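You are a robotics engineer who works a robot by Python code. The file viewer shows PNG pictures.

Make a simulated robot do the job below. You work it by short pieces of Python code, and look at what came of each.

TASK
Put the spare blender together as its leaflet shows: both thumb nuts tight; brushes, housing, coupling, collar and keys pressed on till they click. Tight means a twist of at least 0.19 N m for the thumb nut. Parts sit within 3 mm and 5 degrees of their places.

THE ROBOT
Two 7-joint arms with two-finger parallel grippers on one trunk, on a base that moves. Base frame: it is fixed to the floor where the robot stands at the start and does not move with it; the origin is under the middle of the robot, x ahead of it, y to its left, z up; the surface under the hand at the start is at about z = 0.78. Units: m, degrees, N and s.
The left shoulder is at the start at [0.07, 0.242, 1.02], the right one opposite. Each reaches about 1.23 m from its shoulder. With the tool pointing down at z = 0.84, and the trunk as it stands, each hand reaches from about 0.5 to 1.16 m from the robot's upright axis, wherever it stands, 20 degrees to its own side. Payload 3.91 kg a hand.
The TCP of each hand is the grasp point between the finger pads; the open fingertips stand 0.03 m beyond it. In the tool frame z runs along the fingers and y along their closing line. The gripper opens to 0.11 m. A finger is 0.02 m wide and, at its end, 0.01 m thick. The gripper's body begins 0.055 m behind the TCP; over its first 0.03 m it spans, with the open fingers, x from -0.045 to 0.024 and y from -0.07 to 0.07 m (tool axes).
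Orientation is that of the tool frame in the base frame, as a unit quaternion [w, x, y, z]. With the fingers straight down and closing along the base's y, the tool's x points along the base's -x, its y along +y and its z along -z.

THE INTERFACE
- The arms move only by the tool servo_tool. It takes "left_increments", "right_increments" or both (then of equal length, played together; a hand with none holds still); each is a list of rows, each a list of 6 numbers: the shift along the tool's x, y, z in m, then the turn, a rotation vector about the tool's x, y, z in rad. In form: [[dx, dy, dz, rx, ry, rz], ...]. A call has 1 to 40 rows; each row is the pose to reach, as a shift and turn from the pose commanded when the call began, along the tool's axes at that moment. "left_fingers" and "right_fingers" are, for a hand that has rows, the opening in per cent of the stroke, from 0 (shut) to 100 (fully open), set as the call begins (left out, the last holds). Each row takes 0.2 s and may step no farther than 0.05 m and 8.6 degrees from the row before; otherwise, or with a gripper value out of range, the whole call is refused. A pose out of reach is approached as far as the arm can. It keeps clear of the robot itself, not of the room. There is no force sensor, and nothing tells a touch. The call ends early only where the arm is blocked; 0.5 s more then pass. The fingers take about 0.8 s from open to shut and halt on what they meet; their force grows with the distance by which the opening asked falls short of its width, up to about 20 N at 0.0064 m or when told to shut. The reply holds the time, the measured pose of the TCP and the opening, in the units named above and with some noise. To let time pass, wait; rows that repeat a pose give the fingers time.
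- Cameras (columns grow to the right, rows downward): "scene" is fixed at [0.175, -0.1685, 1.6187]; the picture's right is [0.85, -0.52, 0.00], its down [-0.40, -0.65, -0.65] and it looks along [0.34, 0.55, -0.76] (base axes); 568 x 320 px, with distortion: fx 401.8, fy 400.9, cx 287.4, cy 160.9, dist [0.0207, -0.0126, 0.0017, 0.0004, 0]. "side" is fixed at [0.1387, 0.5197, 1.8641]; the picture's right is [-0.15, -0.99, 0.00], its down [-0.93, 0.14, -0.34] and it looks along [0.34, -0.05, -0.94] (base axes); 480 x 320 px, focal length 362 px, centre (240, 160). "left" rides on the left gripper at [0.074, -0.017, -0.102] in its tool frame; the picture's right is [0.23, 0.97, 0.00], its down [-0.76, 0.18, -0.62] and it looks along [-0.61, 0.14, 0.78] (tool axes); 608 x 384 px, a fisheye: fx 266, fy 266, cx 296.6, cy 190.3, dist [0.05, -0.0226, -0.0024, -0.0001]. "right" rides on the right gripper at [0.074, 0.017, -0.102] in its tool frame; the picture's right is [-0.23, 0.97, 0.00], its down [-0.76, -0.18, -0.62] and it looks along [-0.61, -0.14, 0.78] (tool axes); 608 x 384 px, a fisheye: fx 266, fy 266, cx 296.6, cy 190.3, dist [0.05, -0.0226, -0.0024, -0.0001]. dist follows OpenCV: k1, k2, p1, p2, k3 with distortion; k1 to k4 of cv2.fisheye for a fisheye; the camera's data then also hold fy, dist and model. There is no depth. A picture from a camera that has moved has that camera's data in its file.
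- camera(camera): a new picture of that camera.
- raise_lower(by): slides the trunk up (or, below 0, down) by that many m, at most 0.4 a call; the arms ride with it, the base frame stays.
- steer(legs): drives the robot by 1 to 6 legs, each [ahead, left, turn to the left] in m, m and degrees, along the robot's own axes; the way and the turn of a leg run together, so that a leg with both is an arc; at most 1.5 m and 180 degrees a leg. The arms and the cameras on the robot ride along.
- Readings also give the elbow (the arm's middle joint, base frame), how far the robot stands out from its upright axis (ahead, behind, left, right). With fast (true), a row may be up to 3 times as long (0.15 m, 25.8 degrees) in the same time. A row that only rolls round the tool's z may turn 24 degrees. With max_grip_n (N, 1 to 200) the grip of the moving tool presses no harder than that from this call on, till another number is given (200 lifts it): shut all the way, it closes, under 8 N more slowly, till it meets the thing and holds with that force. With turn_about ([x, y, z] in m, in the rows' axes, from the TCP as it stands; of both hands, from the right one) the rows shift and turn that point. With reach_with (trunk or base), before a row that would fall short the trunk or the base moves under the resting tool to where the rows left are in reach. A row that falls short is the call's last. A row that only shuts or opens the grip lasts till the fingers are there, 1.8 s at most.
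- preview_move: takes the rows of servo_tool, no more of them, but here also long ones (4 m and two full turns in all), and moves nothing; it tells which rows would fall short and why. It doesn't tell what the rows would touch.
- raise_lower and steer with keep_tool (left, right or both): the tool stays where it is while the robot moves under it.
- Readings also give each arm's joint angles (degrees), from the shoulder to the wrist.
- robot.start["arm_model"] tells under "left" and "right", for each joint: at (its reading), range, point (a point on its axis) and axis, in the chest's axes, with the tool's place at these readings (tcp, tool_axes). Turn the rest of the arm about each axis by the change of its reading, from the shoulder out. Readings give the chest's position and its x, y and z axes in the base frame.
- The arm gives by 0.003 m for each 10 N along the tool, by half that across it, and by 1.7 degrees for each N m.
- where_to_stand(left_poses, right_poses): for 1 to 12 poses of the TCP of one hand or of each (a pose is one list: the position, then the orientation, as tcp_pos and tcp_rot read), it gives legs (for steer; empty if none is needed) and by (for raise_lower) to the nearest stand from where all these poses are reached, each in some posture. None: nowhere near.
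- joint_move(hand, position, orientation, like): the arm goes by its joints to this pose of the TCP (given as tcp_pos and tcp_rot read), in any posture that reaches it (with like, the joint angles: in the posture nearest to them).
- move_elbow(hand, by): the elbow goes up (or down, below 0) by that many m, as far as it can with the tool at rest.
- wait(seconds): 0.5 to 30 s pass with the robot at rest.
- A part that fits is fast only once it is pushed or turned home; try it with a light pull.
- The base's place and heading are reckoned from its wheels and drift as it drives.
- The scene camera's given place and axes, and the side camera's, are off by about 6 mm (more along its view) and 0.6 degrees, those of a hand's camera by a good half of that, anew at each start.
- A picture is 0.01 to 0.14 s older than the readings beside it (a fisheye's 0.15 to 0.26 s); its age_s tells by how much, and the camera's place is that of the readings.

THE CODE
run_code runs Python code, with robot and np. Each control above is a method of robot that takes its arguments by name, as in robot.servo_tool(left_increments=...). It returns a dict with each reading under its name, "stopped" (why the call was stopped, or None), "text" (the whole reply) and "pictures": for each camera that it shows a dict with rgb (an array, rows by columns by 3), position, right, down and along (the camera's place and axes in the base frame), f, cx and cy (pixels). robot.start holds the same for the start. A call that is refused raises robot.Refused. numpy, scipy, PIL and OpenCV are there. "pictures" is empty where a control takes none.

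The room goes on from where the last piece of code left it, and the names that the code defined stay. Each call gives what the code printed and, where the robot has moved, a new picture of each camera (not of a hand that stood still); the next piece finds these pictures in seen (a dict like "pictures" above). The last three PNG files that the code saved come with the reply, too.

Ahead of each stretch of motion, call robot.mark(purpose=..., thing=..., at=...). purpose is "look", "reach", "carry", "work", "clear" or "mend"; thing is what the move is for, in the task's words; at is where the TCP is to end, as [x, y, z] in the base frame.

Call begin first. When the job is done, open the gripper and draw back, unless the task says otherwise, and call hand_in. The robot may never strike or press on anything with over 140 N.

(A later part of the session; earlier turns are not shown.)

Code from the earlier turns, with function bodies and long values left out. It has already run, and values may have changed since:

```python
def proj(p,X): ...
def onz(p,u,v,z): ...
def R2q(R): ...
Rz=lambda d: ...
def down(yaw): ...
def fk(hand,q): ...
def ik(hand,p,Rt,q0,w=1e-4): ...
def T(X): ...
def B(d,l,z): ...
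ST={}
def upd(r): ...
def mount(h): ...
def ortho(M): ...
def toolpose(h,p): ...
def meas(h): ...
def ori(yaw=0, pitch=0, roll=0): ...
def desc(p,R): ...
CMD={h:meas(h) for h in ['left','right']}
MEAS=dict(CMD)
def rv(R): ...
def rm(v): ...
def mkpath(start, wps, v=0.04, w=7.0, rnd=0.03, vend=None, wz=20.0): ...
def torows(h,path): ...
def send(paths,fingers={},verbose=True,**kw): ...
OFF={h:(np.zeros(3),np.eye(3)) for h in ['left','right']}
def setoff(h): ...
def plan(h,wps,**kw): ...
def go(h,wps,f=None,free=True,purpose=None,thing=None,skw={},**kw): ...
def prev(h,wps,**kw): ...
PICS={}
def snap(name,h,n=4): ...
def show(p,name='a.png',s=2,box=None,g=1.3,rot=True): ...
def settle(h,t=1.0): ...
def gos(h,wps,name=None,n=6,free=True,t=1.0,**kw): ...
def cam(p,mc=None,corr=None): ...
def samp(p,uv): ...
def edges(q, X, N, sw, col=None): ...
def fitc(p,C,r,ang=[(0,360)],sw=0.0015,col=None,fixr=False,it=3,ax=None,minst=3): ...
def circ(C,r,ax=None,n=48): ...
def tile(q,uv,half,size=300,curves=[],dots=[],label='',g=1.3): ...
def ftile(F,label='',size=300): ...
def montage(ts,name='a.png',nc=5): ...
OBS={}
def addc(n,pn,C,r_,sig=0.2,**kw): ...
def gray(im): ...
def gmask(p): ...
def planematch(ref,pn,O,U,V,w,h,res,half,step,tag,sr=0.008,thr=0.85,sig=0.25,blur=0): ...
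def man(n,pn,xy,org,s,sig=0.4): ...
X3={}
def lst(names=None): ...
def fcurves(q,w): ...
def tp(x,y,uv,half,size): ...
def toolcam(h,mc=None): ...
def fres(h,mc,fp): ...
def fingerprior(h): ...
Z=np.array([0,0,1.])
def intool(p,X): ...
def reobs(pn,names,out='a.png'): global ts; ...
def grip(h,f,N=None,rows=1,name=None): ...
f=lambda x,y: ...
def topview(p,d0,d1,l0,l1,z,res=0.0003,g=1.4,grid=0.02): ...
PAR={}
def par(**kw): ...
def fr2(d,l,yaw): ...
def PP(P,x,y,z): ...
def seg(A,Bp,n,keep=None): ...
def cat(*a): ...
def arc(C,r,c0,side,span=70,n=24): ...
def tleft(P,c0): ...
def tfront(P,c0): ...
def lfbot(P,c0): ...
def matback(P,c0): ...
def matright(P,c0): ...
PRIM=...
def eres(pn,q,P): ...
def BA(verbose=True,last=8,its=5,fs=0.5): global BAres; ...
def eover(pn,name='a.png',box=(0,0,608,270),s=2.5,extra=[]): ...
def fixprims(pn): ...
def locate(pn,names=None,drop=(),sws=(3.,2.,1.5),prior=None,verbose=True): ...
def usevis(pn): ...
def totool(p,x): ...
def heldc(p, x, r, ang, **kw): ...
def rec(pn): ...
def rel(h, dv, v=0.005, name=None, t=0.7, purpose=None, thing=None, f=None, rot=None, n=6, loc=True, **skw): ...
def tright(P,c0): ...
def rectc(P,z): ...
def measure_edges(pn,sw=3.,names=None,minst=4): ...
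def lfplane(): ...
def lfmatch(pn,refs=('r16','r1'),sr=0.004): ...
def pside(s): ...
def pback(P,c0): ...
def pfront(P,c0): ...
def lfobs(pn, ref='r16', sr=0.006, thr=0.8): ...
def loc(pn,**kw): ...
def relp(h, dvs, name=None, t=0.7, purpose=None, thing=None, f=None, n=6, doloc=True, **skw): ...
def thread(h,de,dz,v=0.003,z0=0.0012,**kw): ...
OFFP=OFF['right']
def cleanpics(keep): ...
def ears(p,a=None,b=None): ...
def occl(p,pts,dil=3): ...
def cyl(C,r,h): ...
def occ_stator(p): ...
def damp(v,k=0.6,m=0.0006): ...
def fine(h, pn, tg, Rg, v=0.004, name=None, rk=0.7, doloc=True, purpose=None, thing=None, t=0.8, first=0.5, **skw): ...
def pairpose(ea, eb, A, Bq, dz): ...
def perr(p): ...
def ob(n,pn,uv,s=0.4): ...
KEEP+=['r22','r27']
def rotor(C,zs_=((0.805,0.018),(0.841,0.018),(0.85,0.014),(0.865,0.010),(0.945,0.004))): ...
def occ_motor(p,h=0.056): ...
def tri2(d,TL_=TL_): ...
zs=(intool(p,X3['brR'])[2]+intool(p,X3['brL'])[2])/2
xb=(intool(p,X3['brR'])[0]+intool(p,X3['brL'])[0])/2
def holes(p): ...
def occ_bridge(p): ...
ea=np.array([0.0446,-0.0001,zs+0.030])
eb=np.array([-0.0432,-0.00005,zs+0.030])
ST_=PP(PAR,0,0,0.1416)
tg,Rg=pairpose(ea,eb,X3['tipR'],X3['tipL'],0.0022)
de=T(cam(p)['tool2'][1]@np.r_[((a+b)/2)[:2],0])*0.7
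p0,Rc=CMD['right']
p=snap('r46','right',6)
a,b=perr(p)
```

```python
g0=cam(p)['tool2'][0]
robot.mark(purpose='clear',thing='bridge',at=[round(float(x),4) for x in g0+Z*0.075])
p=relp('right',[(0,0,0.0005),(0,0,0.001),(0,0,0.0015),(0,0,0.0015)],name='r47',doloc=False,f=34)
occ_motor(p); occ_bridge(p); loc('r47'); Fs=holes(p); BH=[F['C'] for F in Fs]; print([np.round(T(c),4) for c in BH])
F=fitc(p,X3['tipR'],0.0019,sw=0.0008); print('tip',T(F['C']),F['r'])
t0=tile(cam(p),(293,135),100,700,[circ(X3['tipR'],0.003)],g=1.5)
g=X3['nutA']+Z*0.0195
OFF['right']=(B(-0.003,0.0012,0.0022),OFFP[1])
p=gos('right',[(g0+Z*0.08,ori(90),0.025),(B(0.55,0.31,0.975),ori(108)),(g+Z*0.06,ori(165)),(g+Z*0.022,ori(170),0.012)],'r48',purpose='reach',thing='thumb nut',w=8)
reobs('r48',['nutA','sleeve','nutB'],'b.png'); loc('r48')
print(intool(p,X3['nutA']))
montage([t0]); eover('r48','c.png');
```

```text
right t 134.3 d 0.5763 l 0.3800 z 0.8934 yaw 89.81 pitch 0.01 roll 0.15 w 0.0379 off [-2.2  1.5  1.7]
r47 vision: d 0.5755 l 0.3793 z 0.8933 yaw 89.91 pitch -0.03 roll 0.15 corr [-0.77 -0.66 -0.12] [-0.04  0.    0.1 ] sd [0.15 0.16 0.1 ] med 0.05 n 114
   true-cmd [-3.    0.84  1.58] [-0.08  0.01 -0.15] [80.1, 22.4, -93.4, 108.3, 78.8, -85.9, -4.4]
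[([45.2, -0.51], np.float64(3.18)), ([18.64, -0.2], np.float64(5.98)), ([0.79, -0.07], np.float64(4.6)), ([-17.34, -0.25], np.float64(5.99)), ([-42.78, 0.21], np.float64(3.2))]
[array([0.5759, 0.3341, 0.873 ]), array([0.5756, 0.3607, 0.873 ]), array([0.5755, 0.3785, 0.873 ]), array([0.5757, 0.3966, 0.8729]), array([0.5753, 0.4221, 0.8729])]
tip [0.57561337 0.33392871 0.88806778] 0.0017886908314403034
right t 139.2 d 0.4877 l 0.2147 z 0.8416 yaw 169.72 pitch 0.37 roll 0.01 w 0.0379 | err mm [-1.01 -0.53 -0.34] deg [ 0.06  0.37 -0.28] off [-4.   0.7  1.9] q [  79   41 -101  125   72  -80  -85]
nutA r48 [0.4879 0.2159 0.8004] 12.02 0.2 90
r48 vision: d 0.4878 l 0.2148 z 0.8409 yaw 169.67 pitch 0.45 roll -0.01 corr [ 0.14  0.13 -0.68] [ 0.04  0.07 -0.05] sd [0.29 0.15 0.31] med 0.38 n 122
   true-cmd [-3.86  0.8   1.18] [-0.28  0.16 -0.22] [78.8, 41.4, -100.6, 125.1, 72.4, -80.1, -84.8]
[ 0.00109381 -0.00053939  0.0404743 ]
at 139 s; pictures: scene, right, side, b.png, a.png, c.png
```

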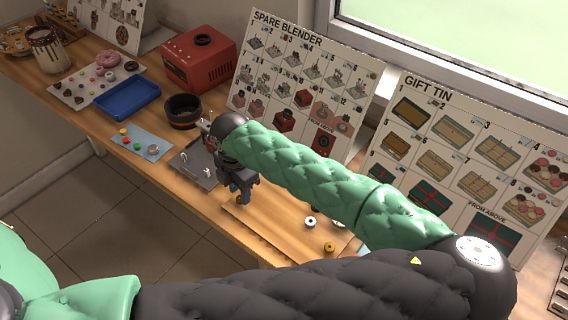

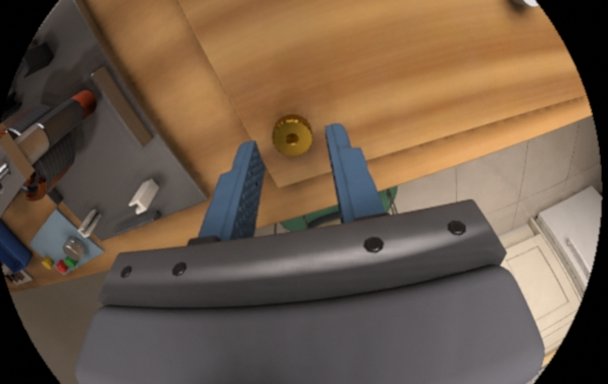

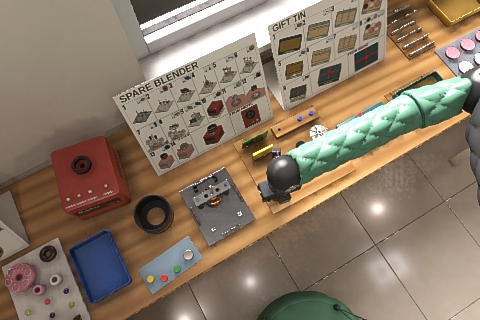

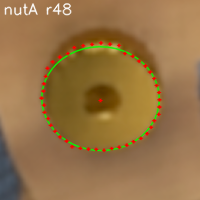

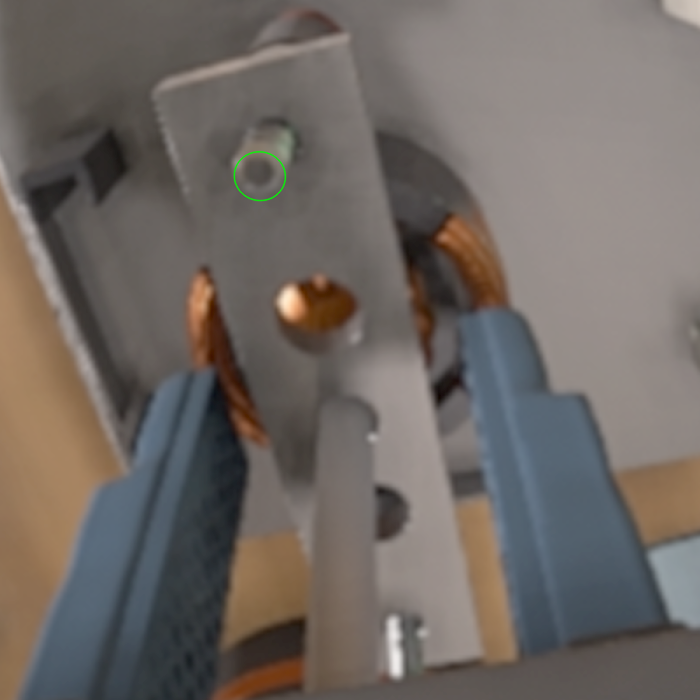

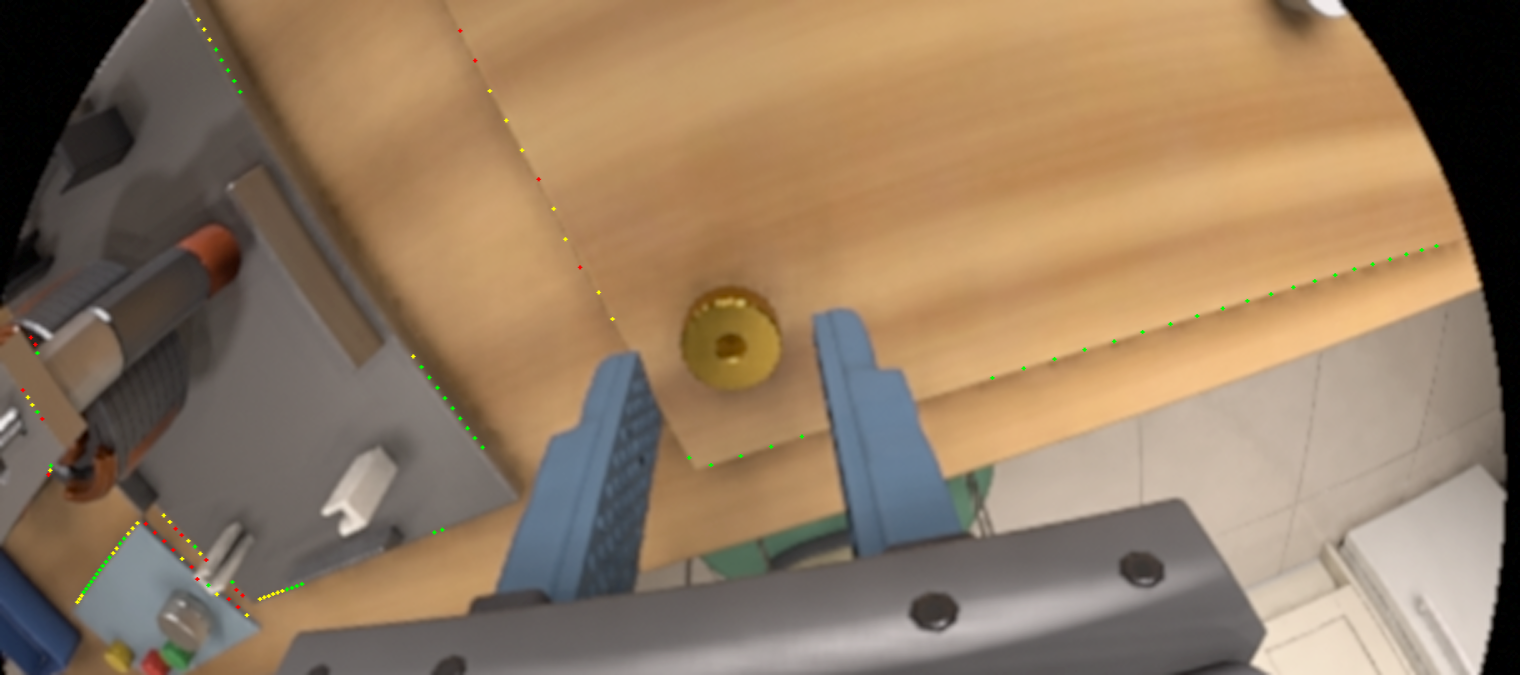

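```python
def occ_all(p):
    occ_motor(p); occl(p,[PP(PAR,x,y,z) for x in(-.013,.013) for y in(-.056,.056) for z in(0.05,0.095)]); occl(p,cyl(PP(PAR,0,0,0.08),0.005,0.062))
    for y in(-0.04,0.04): occl(p,cyl(PP(PAR,-0.082,y,0),0.009,0.024),2)
occ_all(p)
ob('tipR','r47',F['uv'],0.25)
KEEP+=['r29','r38','r39','r47','r48']; cleanpics(KEEP)
for sw in(2,1.5): measure_edges('r48',sw); BA(verbose=sw<2,last=3)
lst(['nutA','nutB','tipR','tipL'])
g=X3['nutA']+Z*0.0195
p=fine('right','r48',g,ori(170),v=0.006,name='r49',purpose='reach',thing='thumb nut',rk=0.6)
occ_all(p); reobs('r49',['nutA'],'b.png'); loc('r49'); print(intool(p,X3['nutA']))
show(p,'a.png',7,(220,80,380,200))
```

```text
left mm [ 0.65  3.72 -1.88] +- [1.78 1.74 2.17] deg [ 0.17  0.19 -0.13] +- [0.16 0.17 0.14]
right mm [-1.63  1.31 -0.34] +- [0.22 0.16 0.71] deg [ 0.12 -0.1  -0.44] +- [0.03 0.04 0.06]
  r39 25 med px 0.06 [-0.97 -0.56 -0.29] [-0.01  0.15  0.1 ]
  r47 116 med px 0.05 [-0.66 -0.2  -0.16] [-0.16 -0.    0.02]
  r48 100 med px 0.14 [ 0.43 -0.16 -0.19] [ 0.07  0.05 -0.06]
pd=575.5(0.2) pl=378.5(0.2) pyaw=2.2(1.1) zp=793.8(0.8) pa=79.2(0.1) pb=75.9(0.2) pc=114.2(0.2) pth=0.6(0.4) ss=44.0(0.1) sh=94.3(0.4) rb=9.7(0.1) hb=12.3(0.5) cd=618.7(0.4) cl=551.5(0.4) czt=835.8(0.8) cro=52.4(0.3) zt=782.5(0.8) crb=53.3(0.2) crh=26.5(0.2) lfd=726.6(0.5) lfy=-8.7(1.5) lfz=785.1(0.8) td=448.2(0.2) tl=244.4(0.3) tyaw=-26.2(1.1) ztr=787.2(0.8) md=521.0(0.4) ml=492.7(0.4) myaw=100.4(2.6) tw=298.7(0.4) pe=3.1(0.3)
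nutA [0.4888 0.2153 0.8003] {'r3': [0.1, -0.1], 'r4': [0.1, 0.0], 'r29': [-0.1, 0.6], 'r38': [0.1, -0.1], 'r39': [0.1, -0.1], 'r48': [0.2, -0.8]}
nutB [ 0.5123 -0.0324  0.8019] {'r3': [-0.8, -0.1], 'r4': [0.4, -0.0], 'r13': [-0.0, -0.1]}
tipR [0.5756 0.3345 0.8881] {'r3': [-0.3, -0.0], 'r2': [-0.3, -0.1], 'r7': [-0.3, -0.2], 'r16': [-0.1, 0.1], 'r27': [0.2, -0.1], 'r47': [0.0, 0.4]}
tipL [0.5754 0.4226 0.8881] {'r3': [0.9, 0.1], 'r2': [0.3, -0.4]}
right t 141.3 w 0.0379
r49 vision: d 0.4877 l 0.2153 z 0.8199 yaw 170.11 pitch 0.10 roll -0.45 corr [ 0.12 -0.11  0.02] [ 0.1   0.02 -0.05] sd [0.29 0.12 0.28] med 0.15 n 89
   true-cmd [-4.37  0.79  1.75] [ 0.17 -0.    0.02] [78.2, 41.1, -102.2, 124.4, 70.7, -78.4, -85.1]
[ 1.07535076e-03 -8.60506460e-05  1.95787708e-02]
at 141 s; pictures: scene, right, side, a.png
```

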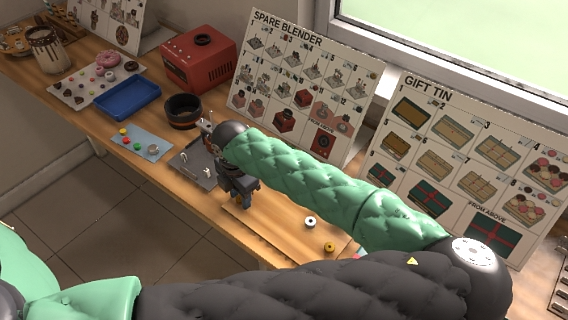

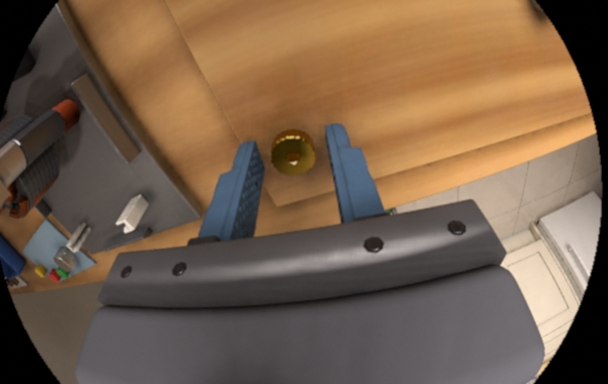

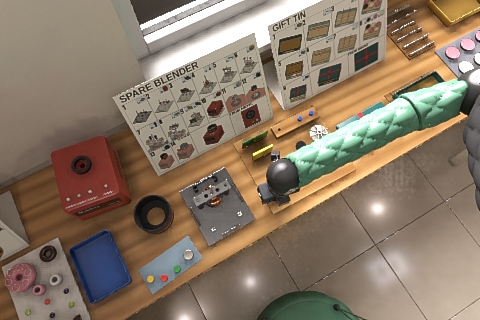

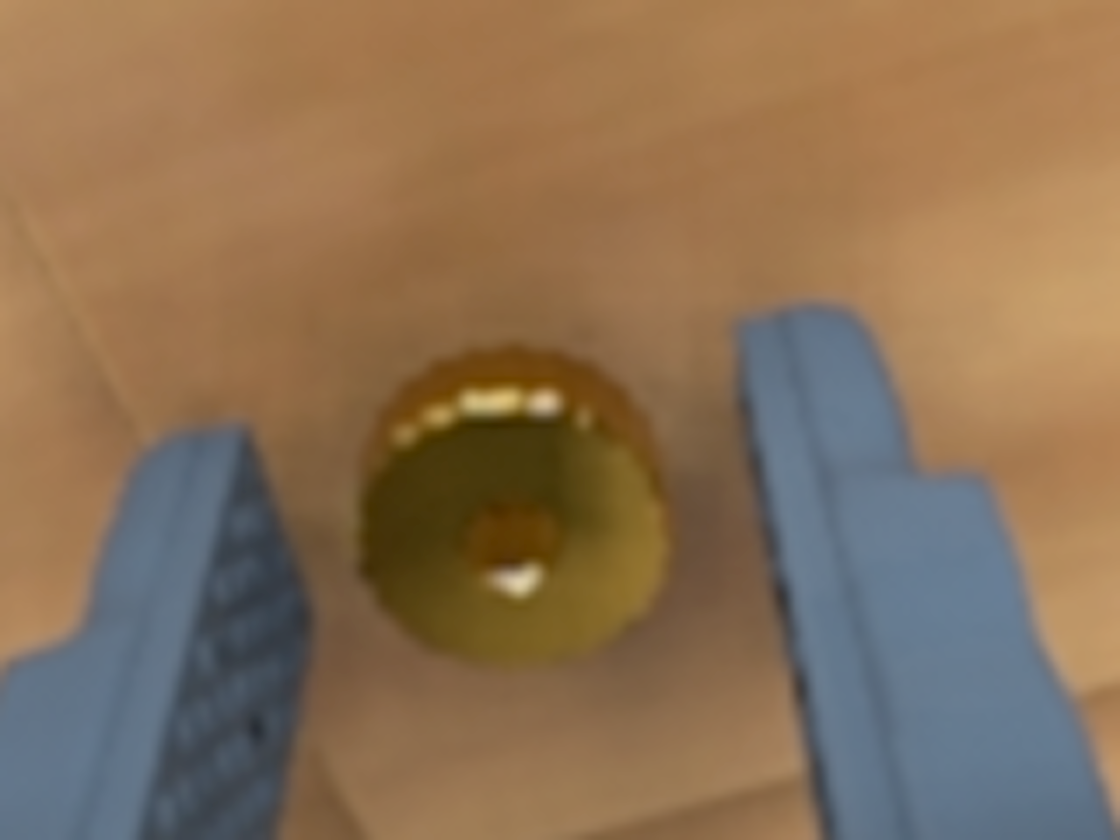

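```python
zs=intool(p,X3['nutA'])[2]; g0=cam(p)['tool2'][0]
F=heldc(p,[0.001,0,zs],0.012,[(90,290)],sw=0.0015); Fb=heldc(p,[0.001,0,zs+0.013],0.012,[(-60,80)],sw=0.002); print(F['x'],F['r'],Fb['x'],Fb['r'])
t0=[ftile(F),ftile(Fb)]
p=grip('right',0,name='r50'); assert 0.02<ST['right_grip_width']<0.027
def nutfit(p,x0):
    F=heldc(p,x0,0.012,[(130,235)],sw=0.0015,fixr=True); Fb=heldc(p,np.array(x0)+[0,0,0.013],0.012,[(-40,65)],sw=0.0015,fixr=True); print('nut top',np.round(F['x']*1e3,2),'bottom',np.round(Fb['x']*1e3,2)); return F,Fb
F,Fb=nutfit(p,[0.001,0,zs]); t0+=[ftile(F),ftile(Fb)]
hn=np.array([(F['x'][0]+Fb['x'][0])/2,0,zs+0.013])
Rg=ori(245); tg=X3['tipL']+Z*0.014-Rg@hn
OFF['right']=(B(-0.0033,0.0014,0.0022),OFFP[1])
wps=[(g0+Z*0.05,ori(172),0.025),(B(0.505,0.33,0.95),ori(205)),(B(0.54,0.425,0.96),ori(235)),(tg+Z*0.018,Rg,0.02),(tg,Rg,0.007)]
print(prev('right',wps,w=8))
p=gos('right',wps,'r51',purpose='carry',thing='thumb nut',w=8)
occ_all(p); loc('r51'); print('tip-bore',np.round((intool(p,X3['tipL'])-hn)*1e3,2))
montage(t0,'b.png'); eover('r51','a.png',extra=[circ(X3['tipL'],0.003),circ(X3['tipR'],0.003),circ(ST_,0.004)]);
```

```text
[-0.00019391 -0.00011675  0.01957877] 0.011795070482513395 [-0.00199259 -0.00062388  0.03257877] 0.012611442715932253
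right t 142.6 w 0.0232 d 0.4877 l 0.2156 z 0.8195 yaw 170.17 pitch 0.12 roll -0.29
nut top [2.300e-01 1.000e-02 1.958e+01] bottom [ 2.73  1.12 32.58]
every row is in reach
right t 147.3 d 0.5759 l 0.4218 z 0.9358 yaw -115.42 pitch -0.05 roll -0.21 w 0.0232 | err mm [1.09 0.56 1.14] deg [ 0.14  0.16 -0.41] off [-2.2  2.   3.3] q [  88   18  -97  107   85  -83 -157]
r51 vision: d 0.5755 l 0.4205 z 0.9350 yaw -115.37 pitch 0.04 roll -0.18 corr [-0.4  -1.3  -0.81] [-0.09  0.02  0.05] sd [0.22 0.19 0.15] med 0.26 n 157
   true-cmd [-2.61  0.66  2.53] [-0.33 -0.09 -0.26] [87.7, 18.0, -96.9, 106.6, 85.4, -82.9, -156.7]
tip-bore [ 0.41 -0.8  14.33]
at 147 s; pictures: scene, right, side, b.png, a.png
```

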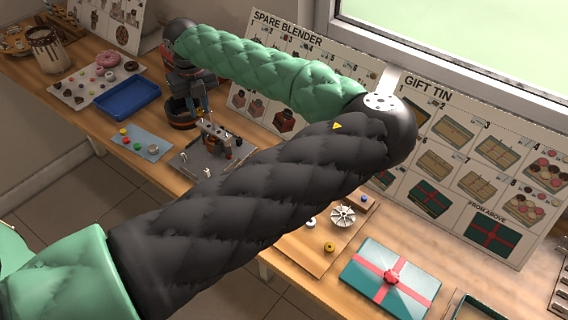

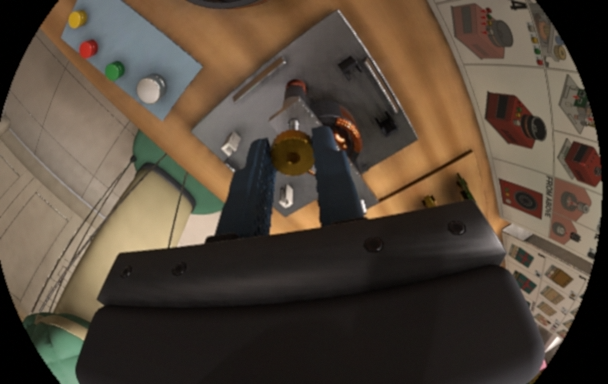

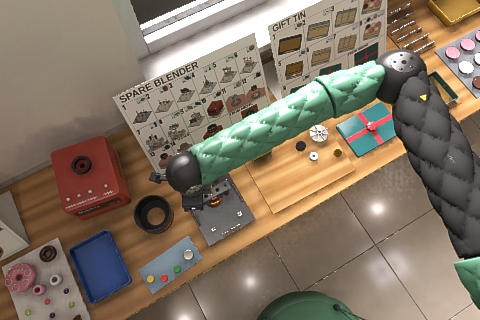

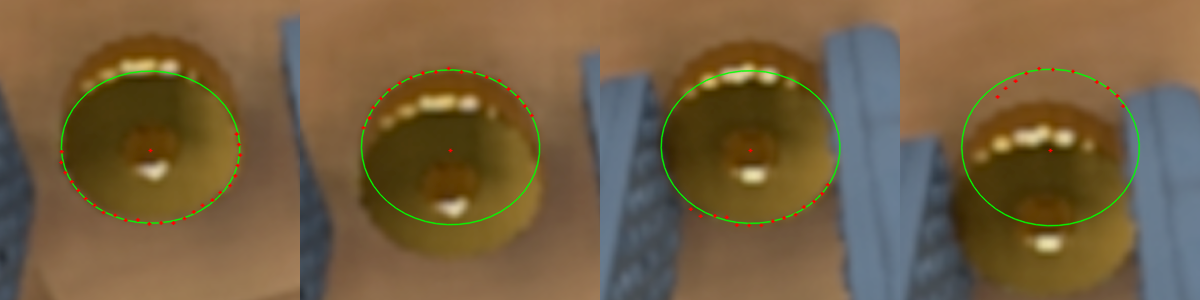

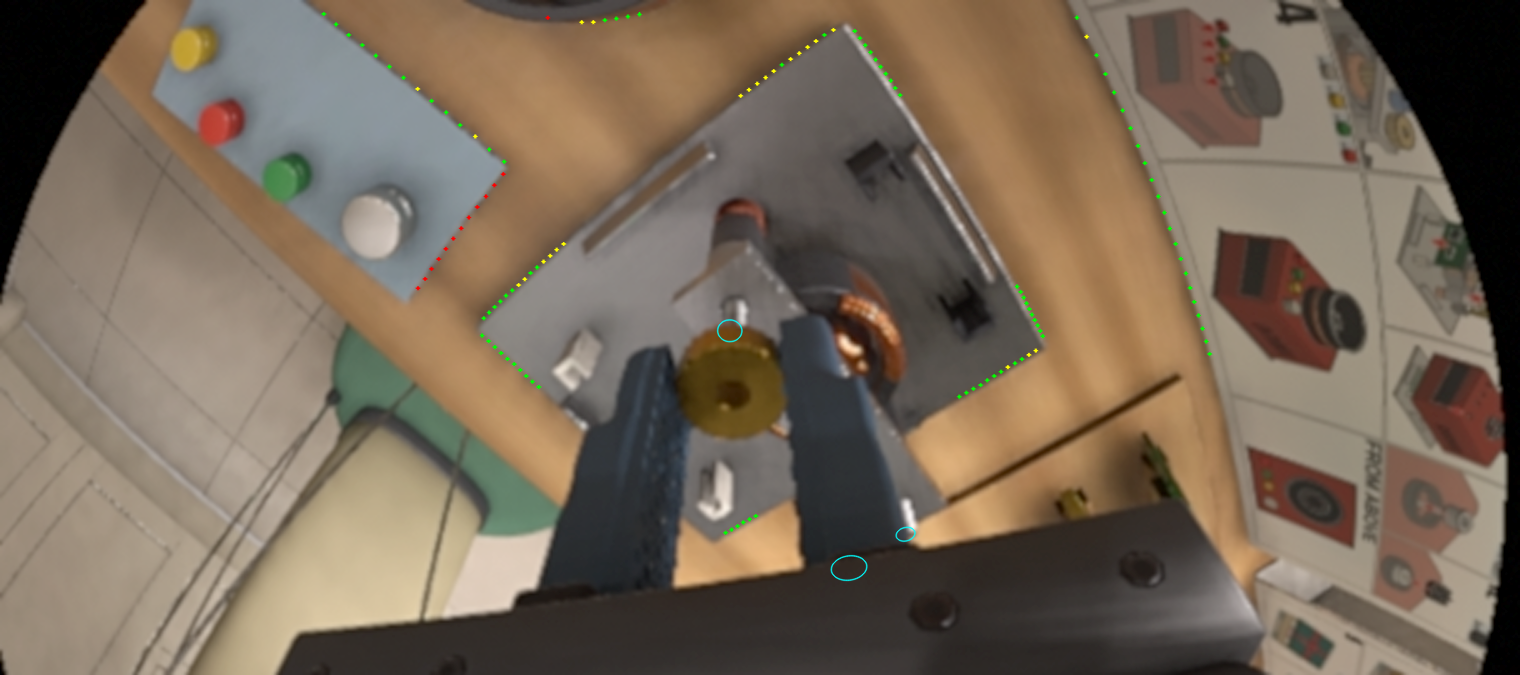

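```python
par(nd=(0.4888,.003),nl=(0.2153,.003),nzt=(0.800,.004),nzb=(0.789,.004),nr=(0.0119,.0004),nd2=(0.5123,.003),nl2=(-0.0324,.003))
PRIM['nAT']=lambda P,c0:arc(B(P['nd'],P['nl'],P['nzt']),P['nr'],c0,'far',80,20); PRIM['nAB']=lambda P,c0:arc(B(P['nd'],P['nl'],P['nzb']),P['nr'],c0,'near',80,20)
PRIM['nBT']=lambda P,c0:arc(B(P['nd2'],P['nl2'],P['nzt']),P['nr'],c0,'far',80,20); PRIM['nBB']=lambda P,c0:arc(B(P['nd2'],P['nl2'],P['nzb']),P['nr'],c0,'near',80,20)
NP={'r3':'AB','r7':'A','r11':'A','r29':'A','r38':'A','r39':'A','r48':'A','r13':'B','r49':'A'}
for pn,s in NP.items():
    for c in s: PICS[pn]['prims']+=['n%sT'%c,'n%sB'%c]
PICS['r49']['w']=0.06; PICS['r48']['w']=0.06
for n in ['nutA','nutB']:
    for pn in list(OBS[n]):
        if pn not in('r3','r4'): OBS[n].pop(pn)
        else: OBS[n][pn]=(OBS[n][pn][0],0.6)
_gm=gmask
KEEP+=['r49','r51']
for pn in['r48','r49']: PICS[pn]['w']=0.0379
for sw in(2.5,1.5):
    for pn in list(NP)+['r51']: measure_edges(pn,sw)
    BA(verbose=sw<2,last=3)
tt=[]
for pn,s in NP.items():
    for c in s:
        k='' if c=='A' else '2'; C=B(PAR['nd'+k],PAR['nl'+k],PAR['nzt']); q=cam(PICS[pn]); tt.append(tile(q,proj(q,C),28,300,[circ(C,PAR['nr']),circ(C+Z*(PAR['nzb']-PAR['nzt']),PAR['nr'])],label=pn))
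montage(tt); p=PICS['r51']
CA=B(PAR['nd'],PAR['nl'],PAR['nzt']); print(intool(PICS['r49'],CA))
q=cam(p); montage([tile(q,(293,140),36,700,g=1.7),tile(q,(293,140),36,700,[circ(X3['tipL'],0.003),circ(X3['tipL']-Z*0.0145,0.0035),circ(totool(p,intool(PICS['r49'],CA)*[1,0,1]),PAR['nr'])],g=1.7)],'b.png')
```

```text
left mm [ 2.05  5.99 -2.37] +- [1.79 1.7  2.19] deg [ 0.22  0.19 -0.19] +- [0.16 0.17 0.14]
right mm [-1.55  1.34 -0.1 ] +- [0.19 0.15 0.69] deg [ 0.12 -0.15 -0.42] +- [0.03 0.04 0.05]
  r48 139 med px 0.14 [ 0.34 -0.11 -0.38] [ 0.01  0.03 -0.06]
  r49 125 med px 0.15 [ 0.32 -0.2   0.06] [-0.01  0.05 -0.02]
  r51 155 med px 0.13 [ 0.04 -0.84 -0.9 ] [-0.09  0.05  0.02]
pd=575.7(0.2) pl=378.7(0.2) pyaw=1.3(1.0) zp=793.2(0.8) pa=79.3(0.1) pb=76.0(0.1) pc=114.3(0.2) pth=0.9(0.3) ss=44.1(0.1) sh=94.5(0.4) rb=9.7(0.1) hb=12.3(0.5) cd=619.1(0.3) cl=552.2(0.4) czt=834.8(0.8) cro=52.6(0.3) zt=780.9(0.7) crb=53.3(0.2) crh=27.0(0.2) lfd=726.7(0.4) lfy=-8.7(1.4) lfz=784.9(0.8) td=448.5(0.2) tl=244.1(0.2) tyaw=-26.7(1.0) ztr=787.4(0.7) md=520.9(0.3) ml=494.4(0.3) myaw=101.5(2.0) tw=298.1(0.4) pe=2.9(0.3) nd=488.8(0.2) nl=215.1(0.2) nzt=801.2(0.7) nzb=792.1(0.7) nr=11.9(0.1) nd2=512.7(0.3) nl2=-31.9(0.3)
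[9.54504980e-04 2.25530576e-05 1.87216476e-02]
at 147 s; pictures: a.png, b.png
```

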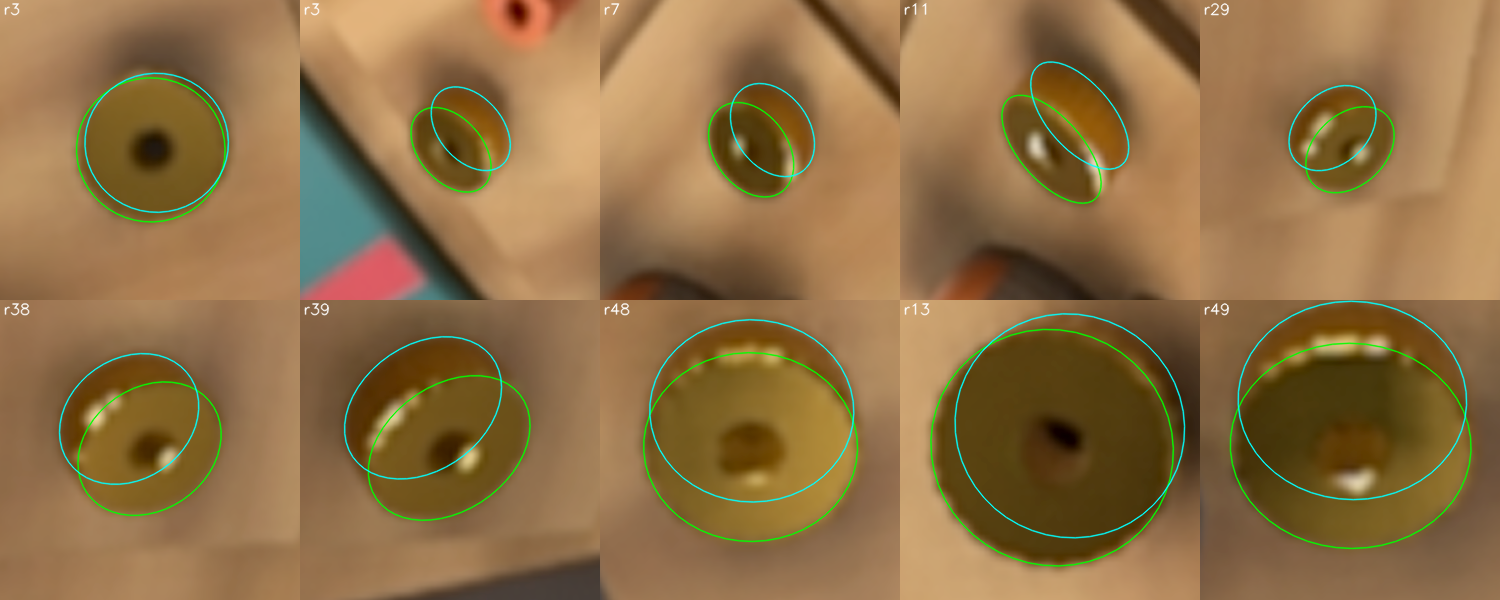

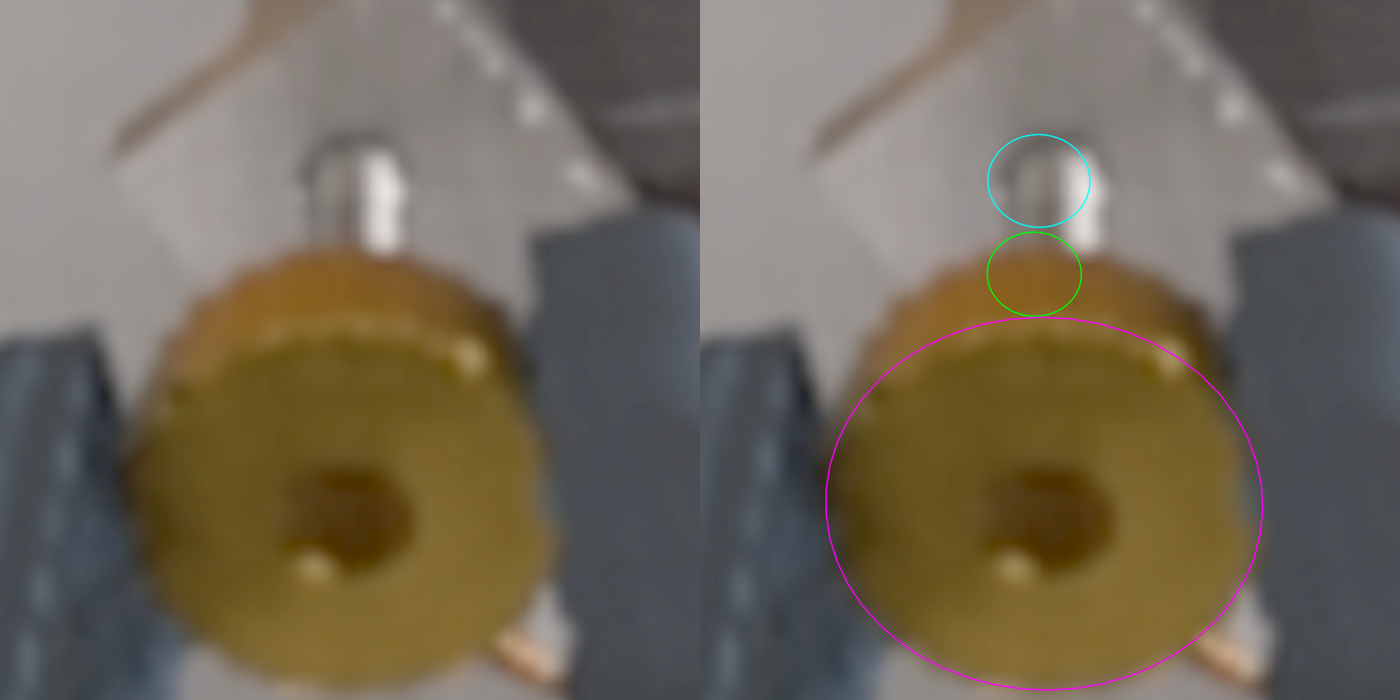

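```python
def studc(q,X,z0,z1,r=0.003):
    v=(X-q['position']); n=np.cross(v,Z); n/=np.linalg.norm(n); o=X*[1,1,0]
    return [np.linspace(o+s*r*n+Z*z0,o+s*r*n+Z*z1,8) for s in(1,-1)]
tt=[]
for pn,X in [('r37',X3['tipL']),('r47',X3['tipL']),('r7',X3['tipL']),('r11',X3['tipL']-Z*0.05),('r3',X3['tipL']),('r51',X3['tipR']),('r47',X3['tipR']),('r37',X3['tipR']),('r3',X3['tipR']),('r9',X3['tipR'])]:
    q=cam(PICS[pn]); tt.append(tile(q,proj(q,X-Z*0.006),15,300,studc(q,X,X[2]-0.014,X[2])+[circ(X,0.002)],label=pn,g=1.6))
montage(tt)
eover('r51','b.png',box=(20,0,480,230),s=3.2,extra=[rectc(PAR,-PAR['pe'])]);
```

```text
at 147 s; pictures: a.png, b.png
```

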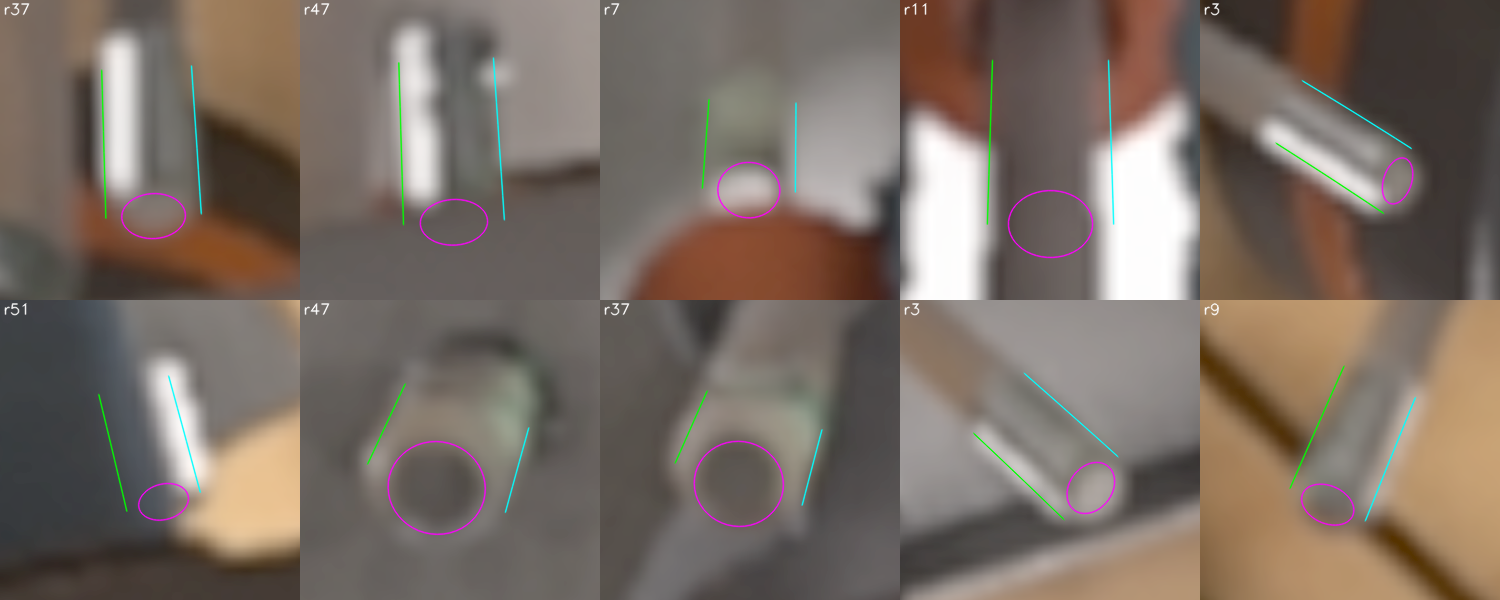

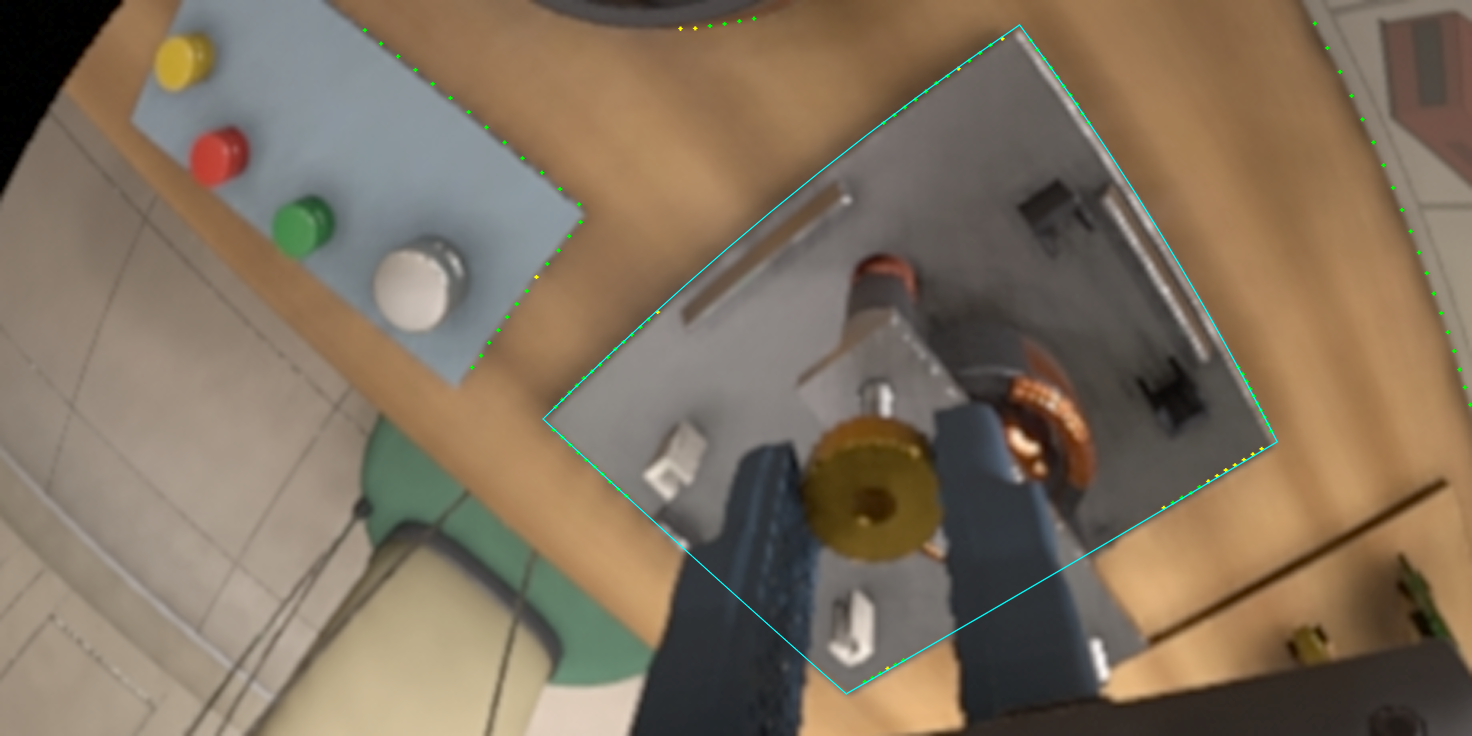

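```python
p=PICS['r51']; q=cam(p); ZB=PAR['zp']+0.0800
SL=onz(q,*tp(356,181,(293,140),36,700),ZB); print(T(SL),T(X3['tipL']))
zs=intool(PICS['r49'],CA)[2]
F=heldc(p,[0.0005,0,zs],0.0119,[(130,235)],sw=0.0012,fixr=True); Fb=heldc(p,[0.0005,0,zs+0.0091],0.0119,[(-50,70)],sw=0.0012,fixr=True); print(F['x'],Fb['x'])
hn=np.array([(F['x'][0]+Fb['x'][0])/2,0,zs+0.014])
SLt=np.r_[0.25*X3['tipL'][:2]+0.75*SL[:2],X3['tipL'][2]]
print('tip-bore',np.round((intool(p,SLt)-hn)*1e3,2))
Rg=ori(245)
p=fine('right','r51',SLt+Z*0.003-Rg@hn,Rg,v=0.003,name='r52',purpose='carry',thing='thumb nut',rk=0.5)
occ_all(p); loc('r52'); print('tip-bore',np.round((intool(p,SLt)-hn)*1e3,2))
q=cam(p); montage([tile(q,(293,140),36,700,g=1.7),tile(q,(293,140),36,700,[circ(SL,0.0035)]+[np.array([totool(p,hn),totool(p,hn+[0,0,0.025])])],g=1.7)],'b.png')
```

```text
[0.5765468 0.4220532 0.8731717] [0.57560899 0.42281074 0.88767795]
[6.04423210e-04 8.49239334e-05 1.87216476e-02] [ 7.14364069e-04 -3.45551205e-05  2.78216476e-02]
tip-bore [ 0.7  -0.05 14.49]
right t 149.4 w 0.0232
r52 vision: d 0.5761 l 0.4202 z 0.9230 yaw -114.90 pitch 0.15 roll -0.24 corr [-0.92 -0.69 -0.3 ] [-0.    0.03 -0.03] sd [0.21 0.17 0.13] med 0.15 n 146
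   true-cmd [-2.07 -0.05  2.07] [-0.38  0.11  0.01] [86.9, 17.9, -97.4, 106.3, 84.6, -82.4, -157.3]
tip-bore [ 1.37 -0.52  2.63]
at 149 s; pictures: scene, right, side, b.png
```

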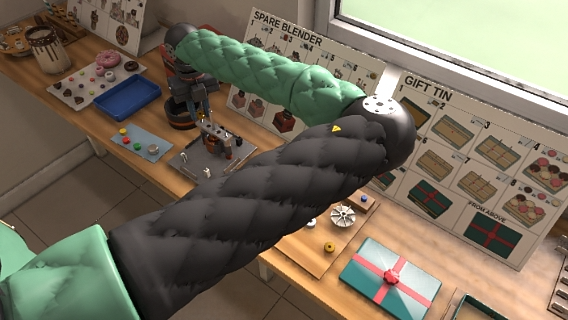

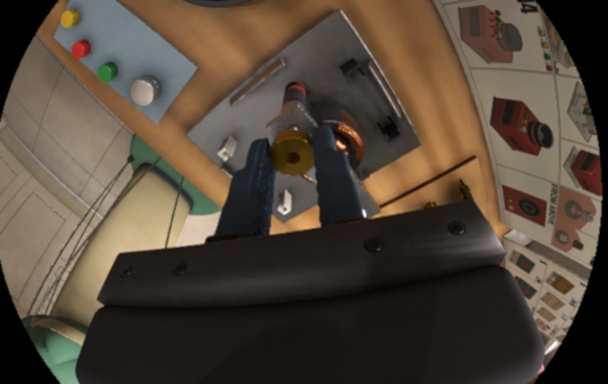

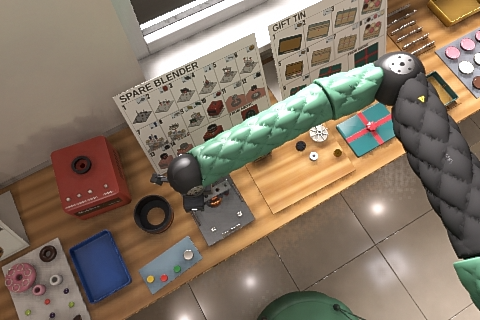

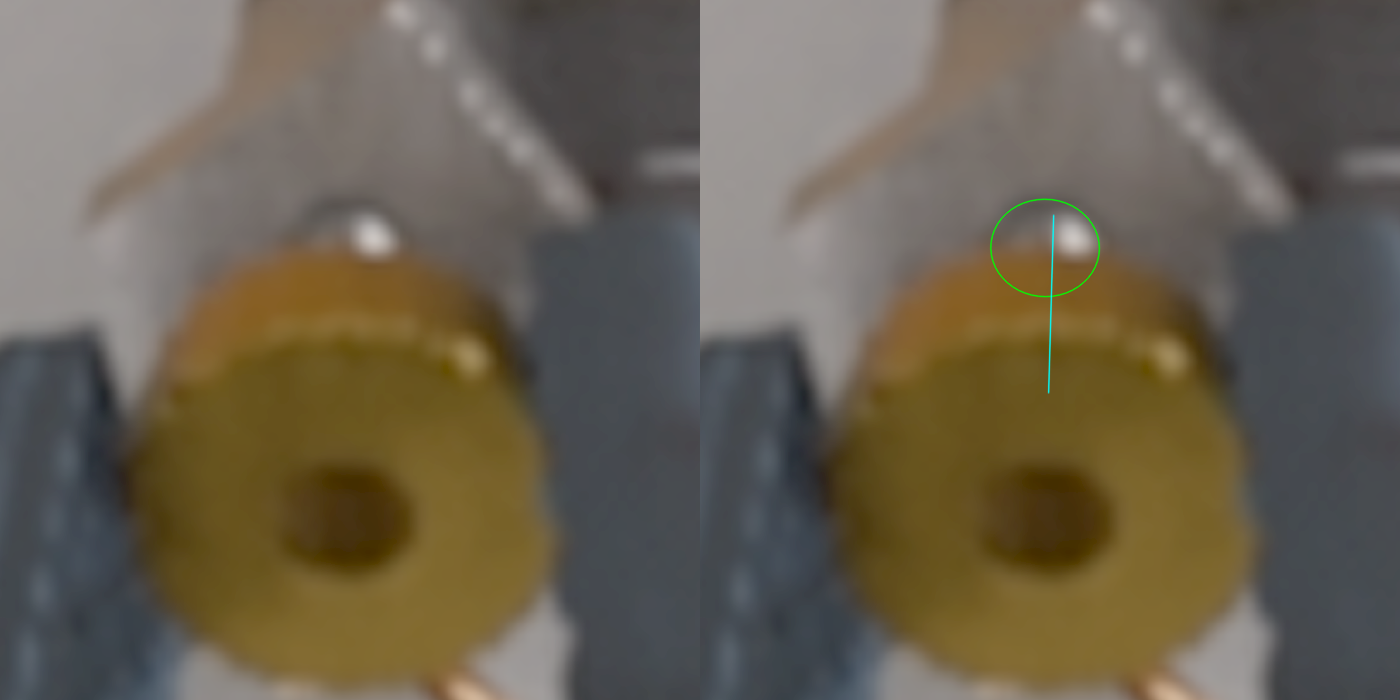

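```python
e=intool(p,SLt)-hn; e[1]+=0.00015
de=T(cam(p)['tool2'][1]@np.r_[e[:2],0])*0.8
p=relp('right',[(de[0]*.7,de[1]*.7,-0.0004),(de[0],de[1],-0.001)]+[(de[0],de[1],-z) for z in(0.002,0.0035,0.005,0.0065)],name='r53',doloc=False,purpose='carry',thing='thumb nut')
occ_all(p); loc('r53'); print('tip-bore',np.round((intool(p,SLt)-hn)*1e3,2))
def nutfit(p):
    F=heldc(p,[0.0005,0,zs],0.0119,[(130,235)],sw=0.0015,fixr=True); print('nut top in hand',np.round(F['x']*1e3,2)); return F
nutfit(p)
q=cam(p); montage([tile(cam(PICS['r52']),(293,140),36,700,g=1.7),tile(q,(293,140),36,700,g=1.7)],'b.png')
```

```text
right t 151.5 d 0.5746 l 0.4224 z 0.9173 yaw -114.94 pitch -0.13 roll -0.22 w 0.0232 off [-3.8  1.   2.8]
r53 vision: d 0.5754 l 0.4213 z 0.9175 yaw -114.90 pitch -0.05 roll -0.10 corr [ 0.8  -1.02  0.22] [-0.13 -0.08  0.04] sd [0.2  0.17 0.13] med 0.14 n 145
   true-cmd [-2.97 -0.04  3.06] [-0.26 -0.11  0.01] [86.6, 17.8, -97.6, 106.3, 84.1, -82.2, -157.2]
tip-bore [ 0.53  0.5  -2.88]
nut top in hand [ 0.58  0.12 18.72]
at 152 s; pictures: scene, right, side, b.png
```

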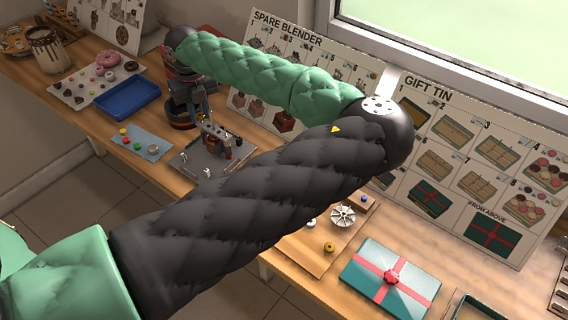

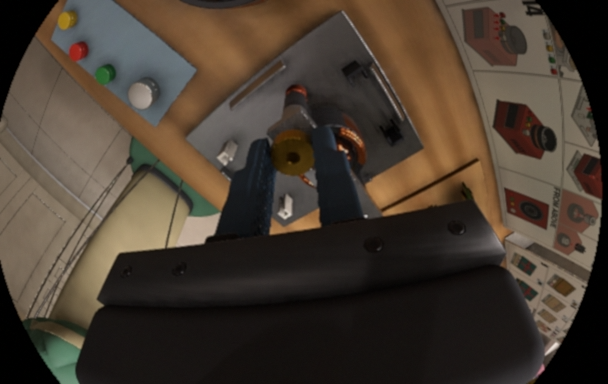

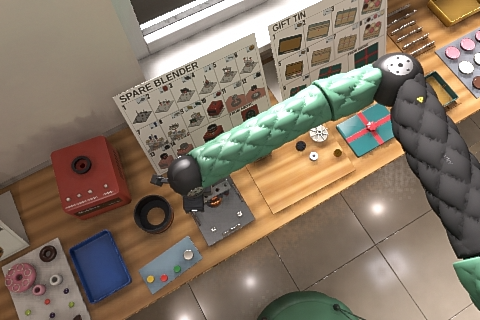

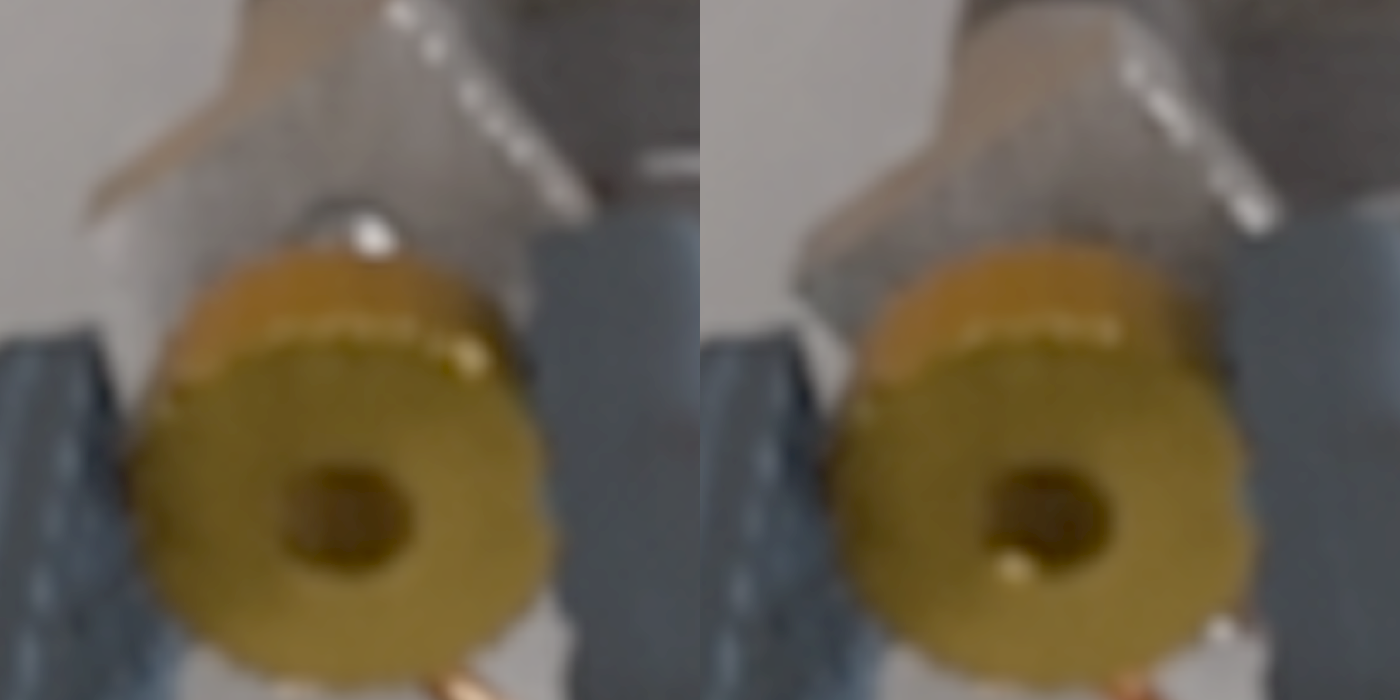

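```python
p=relp('right',[(0,0.0001,-0.0015),(0,0.0002,-0.003),(0,0.0002,-0.004)],name='r54',doloc=False)
occ_all(p); loc('r54'); print('tip-bore',np.round((intool(p,SLt)-hn)*1e3,2),'nut bottom over bridge',totool(p,hn)[2]-ZB); nutfit(p)
```

```text
right t 153.3 d 0.5746 l 0.4228 z 0.9129 yaw -114.92 pitch 0.07 roll -0.26 w 0.0232 off [-3.8  1.2  2.4]
r54 vision: d 0.5761 l 0.4221 z 0.9128 yaw -114.88 pitch 0.08 roll -0.17 corr [ 1.51 -0.71 -0.03] [-0.05 -0.08  0.04] sd [0.2  0.16 0.13] med 0.18 n 147
   true-cmd [-2.26  0.54  2.38] [-0.35  0.01  0.03] [86.3, 17.6, -97.8, 105.9, 83.9, -82.1, -157.3]
tip-bore [-0.43  0.21 -7.56] nut bottom over bridge 0.006948235452885809
nut top in hand [ 0.64  0.05 18.72]
at 153 s; pictures: scene, right, side
```

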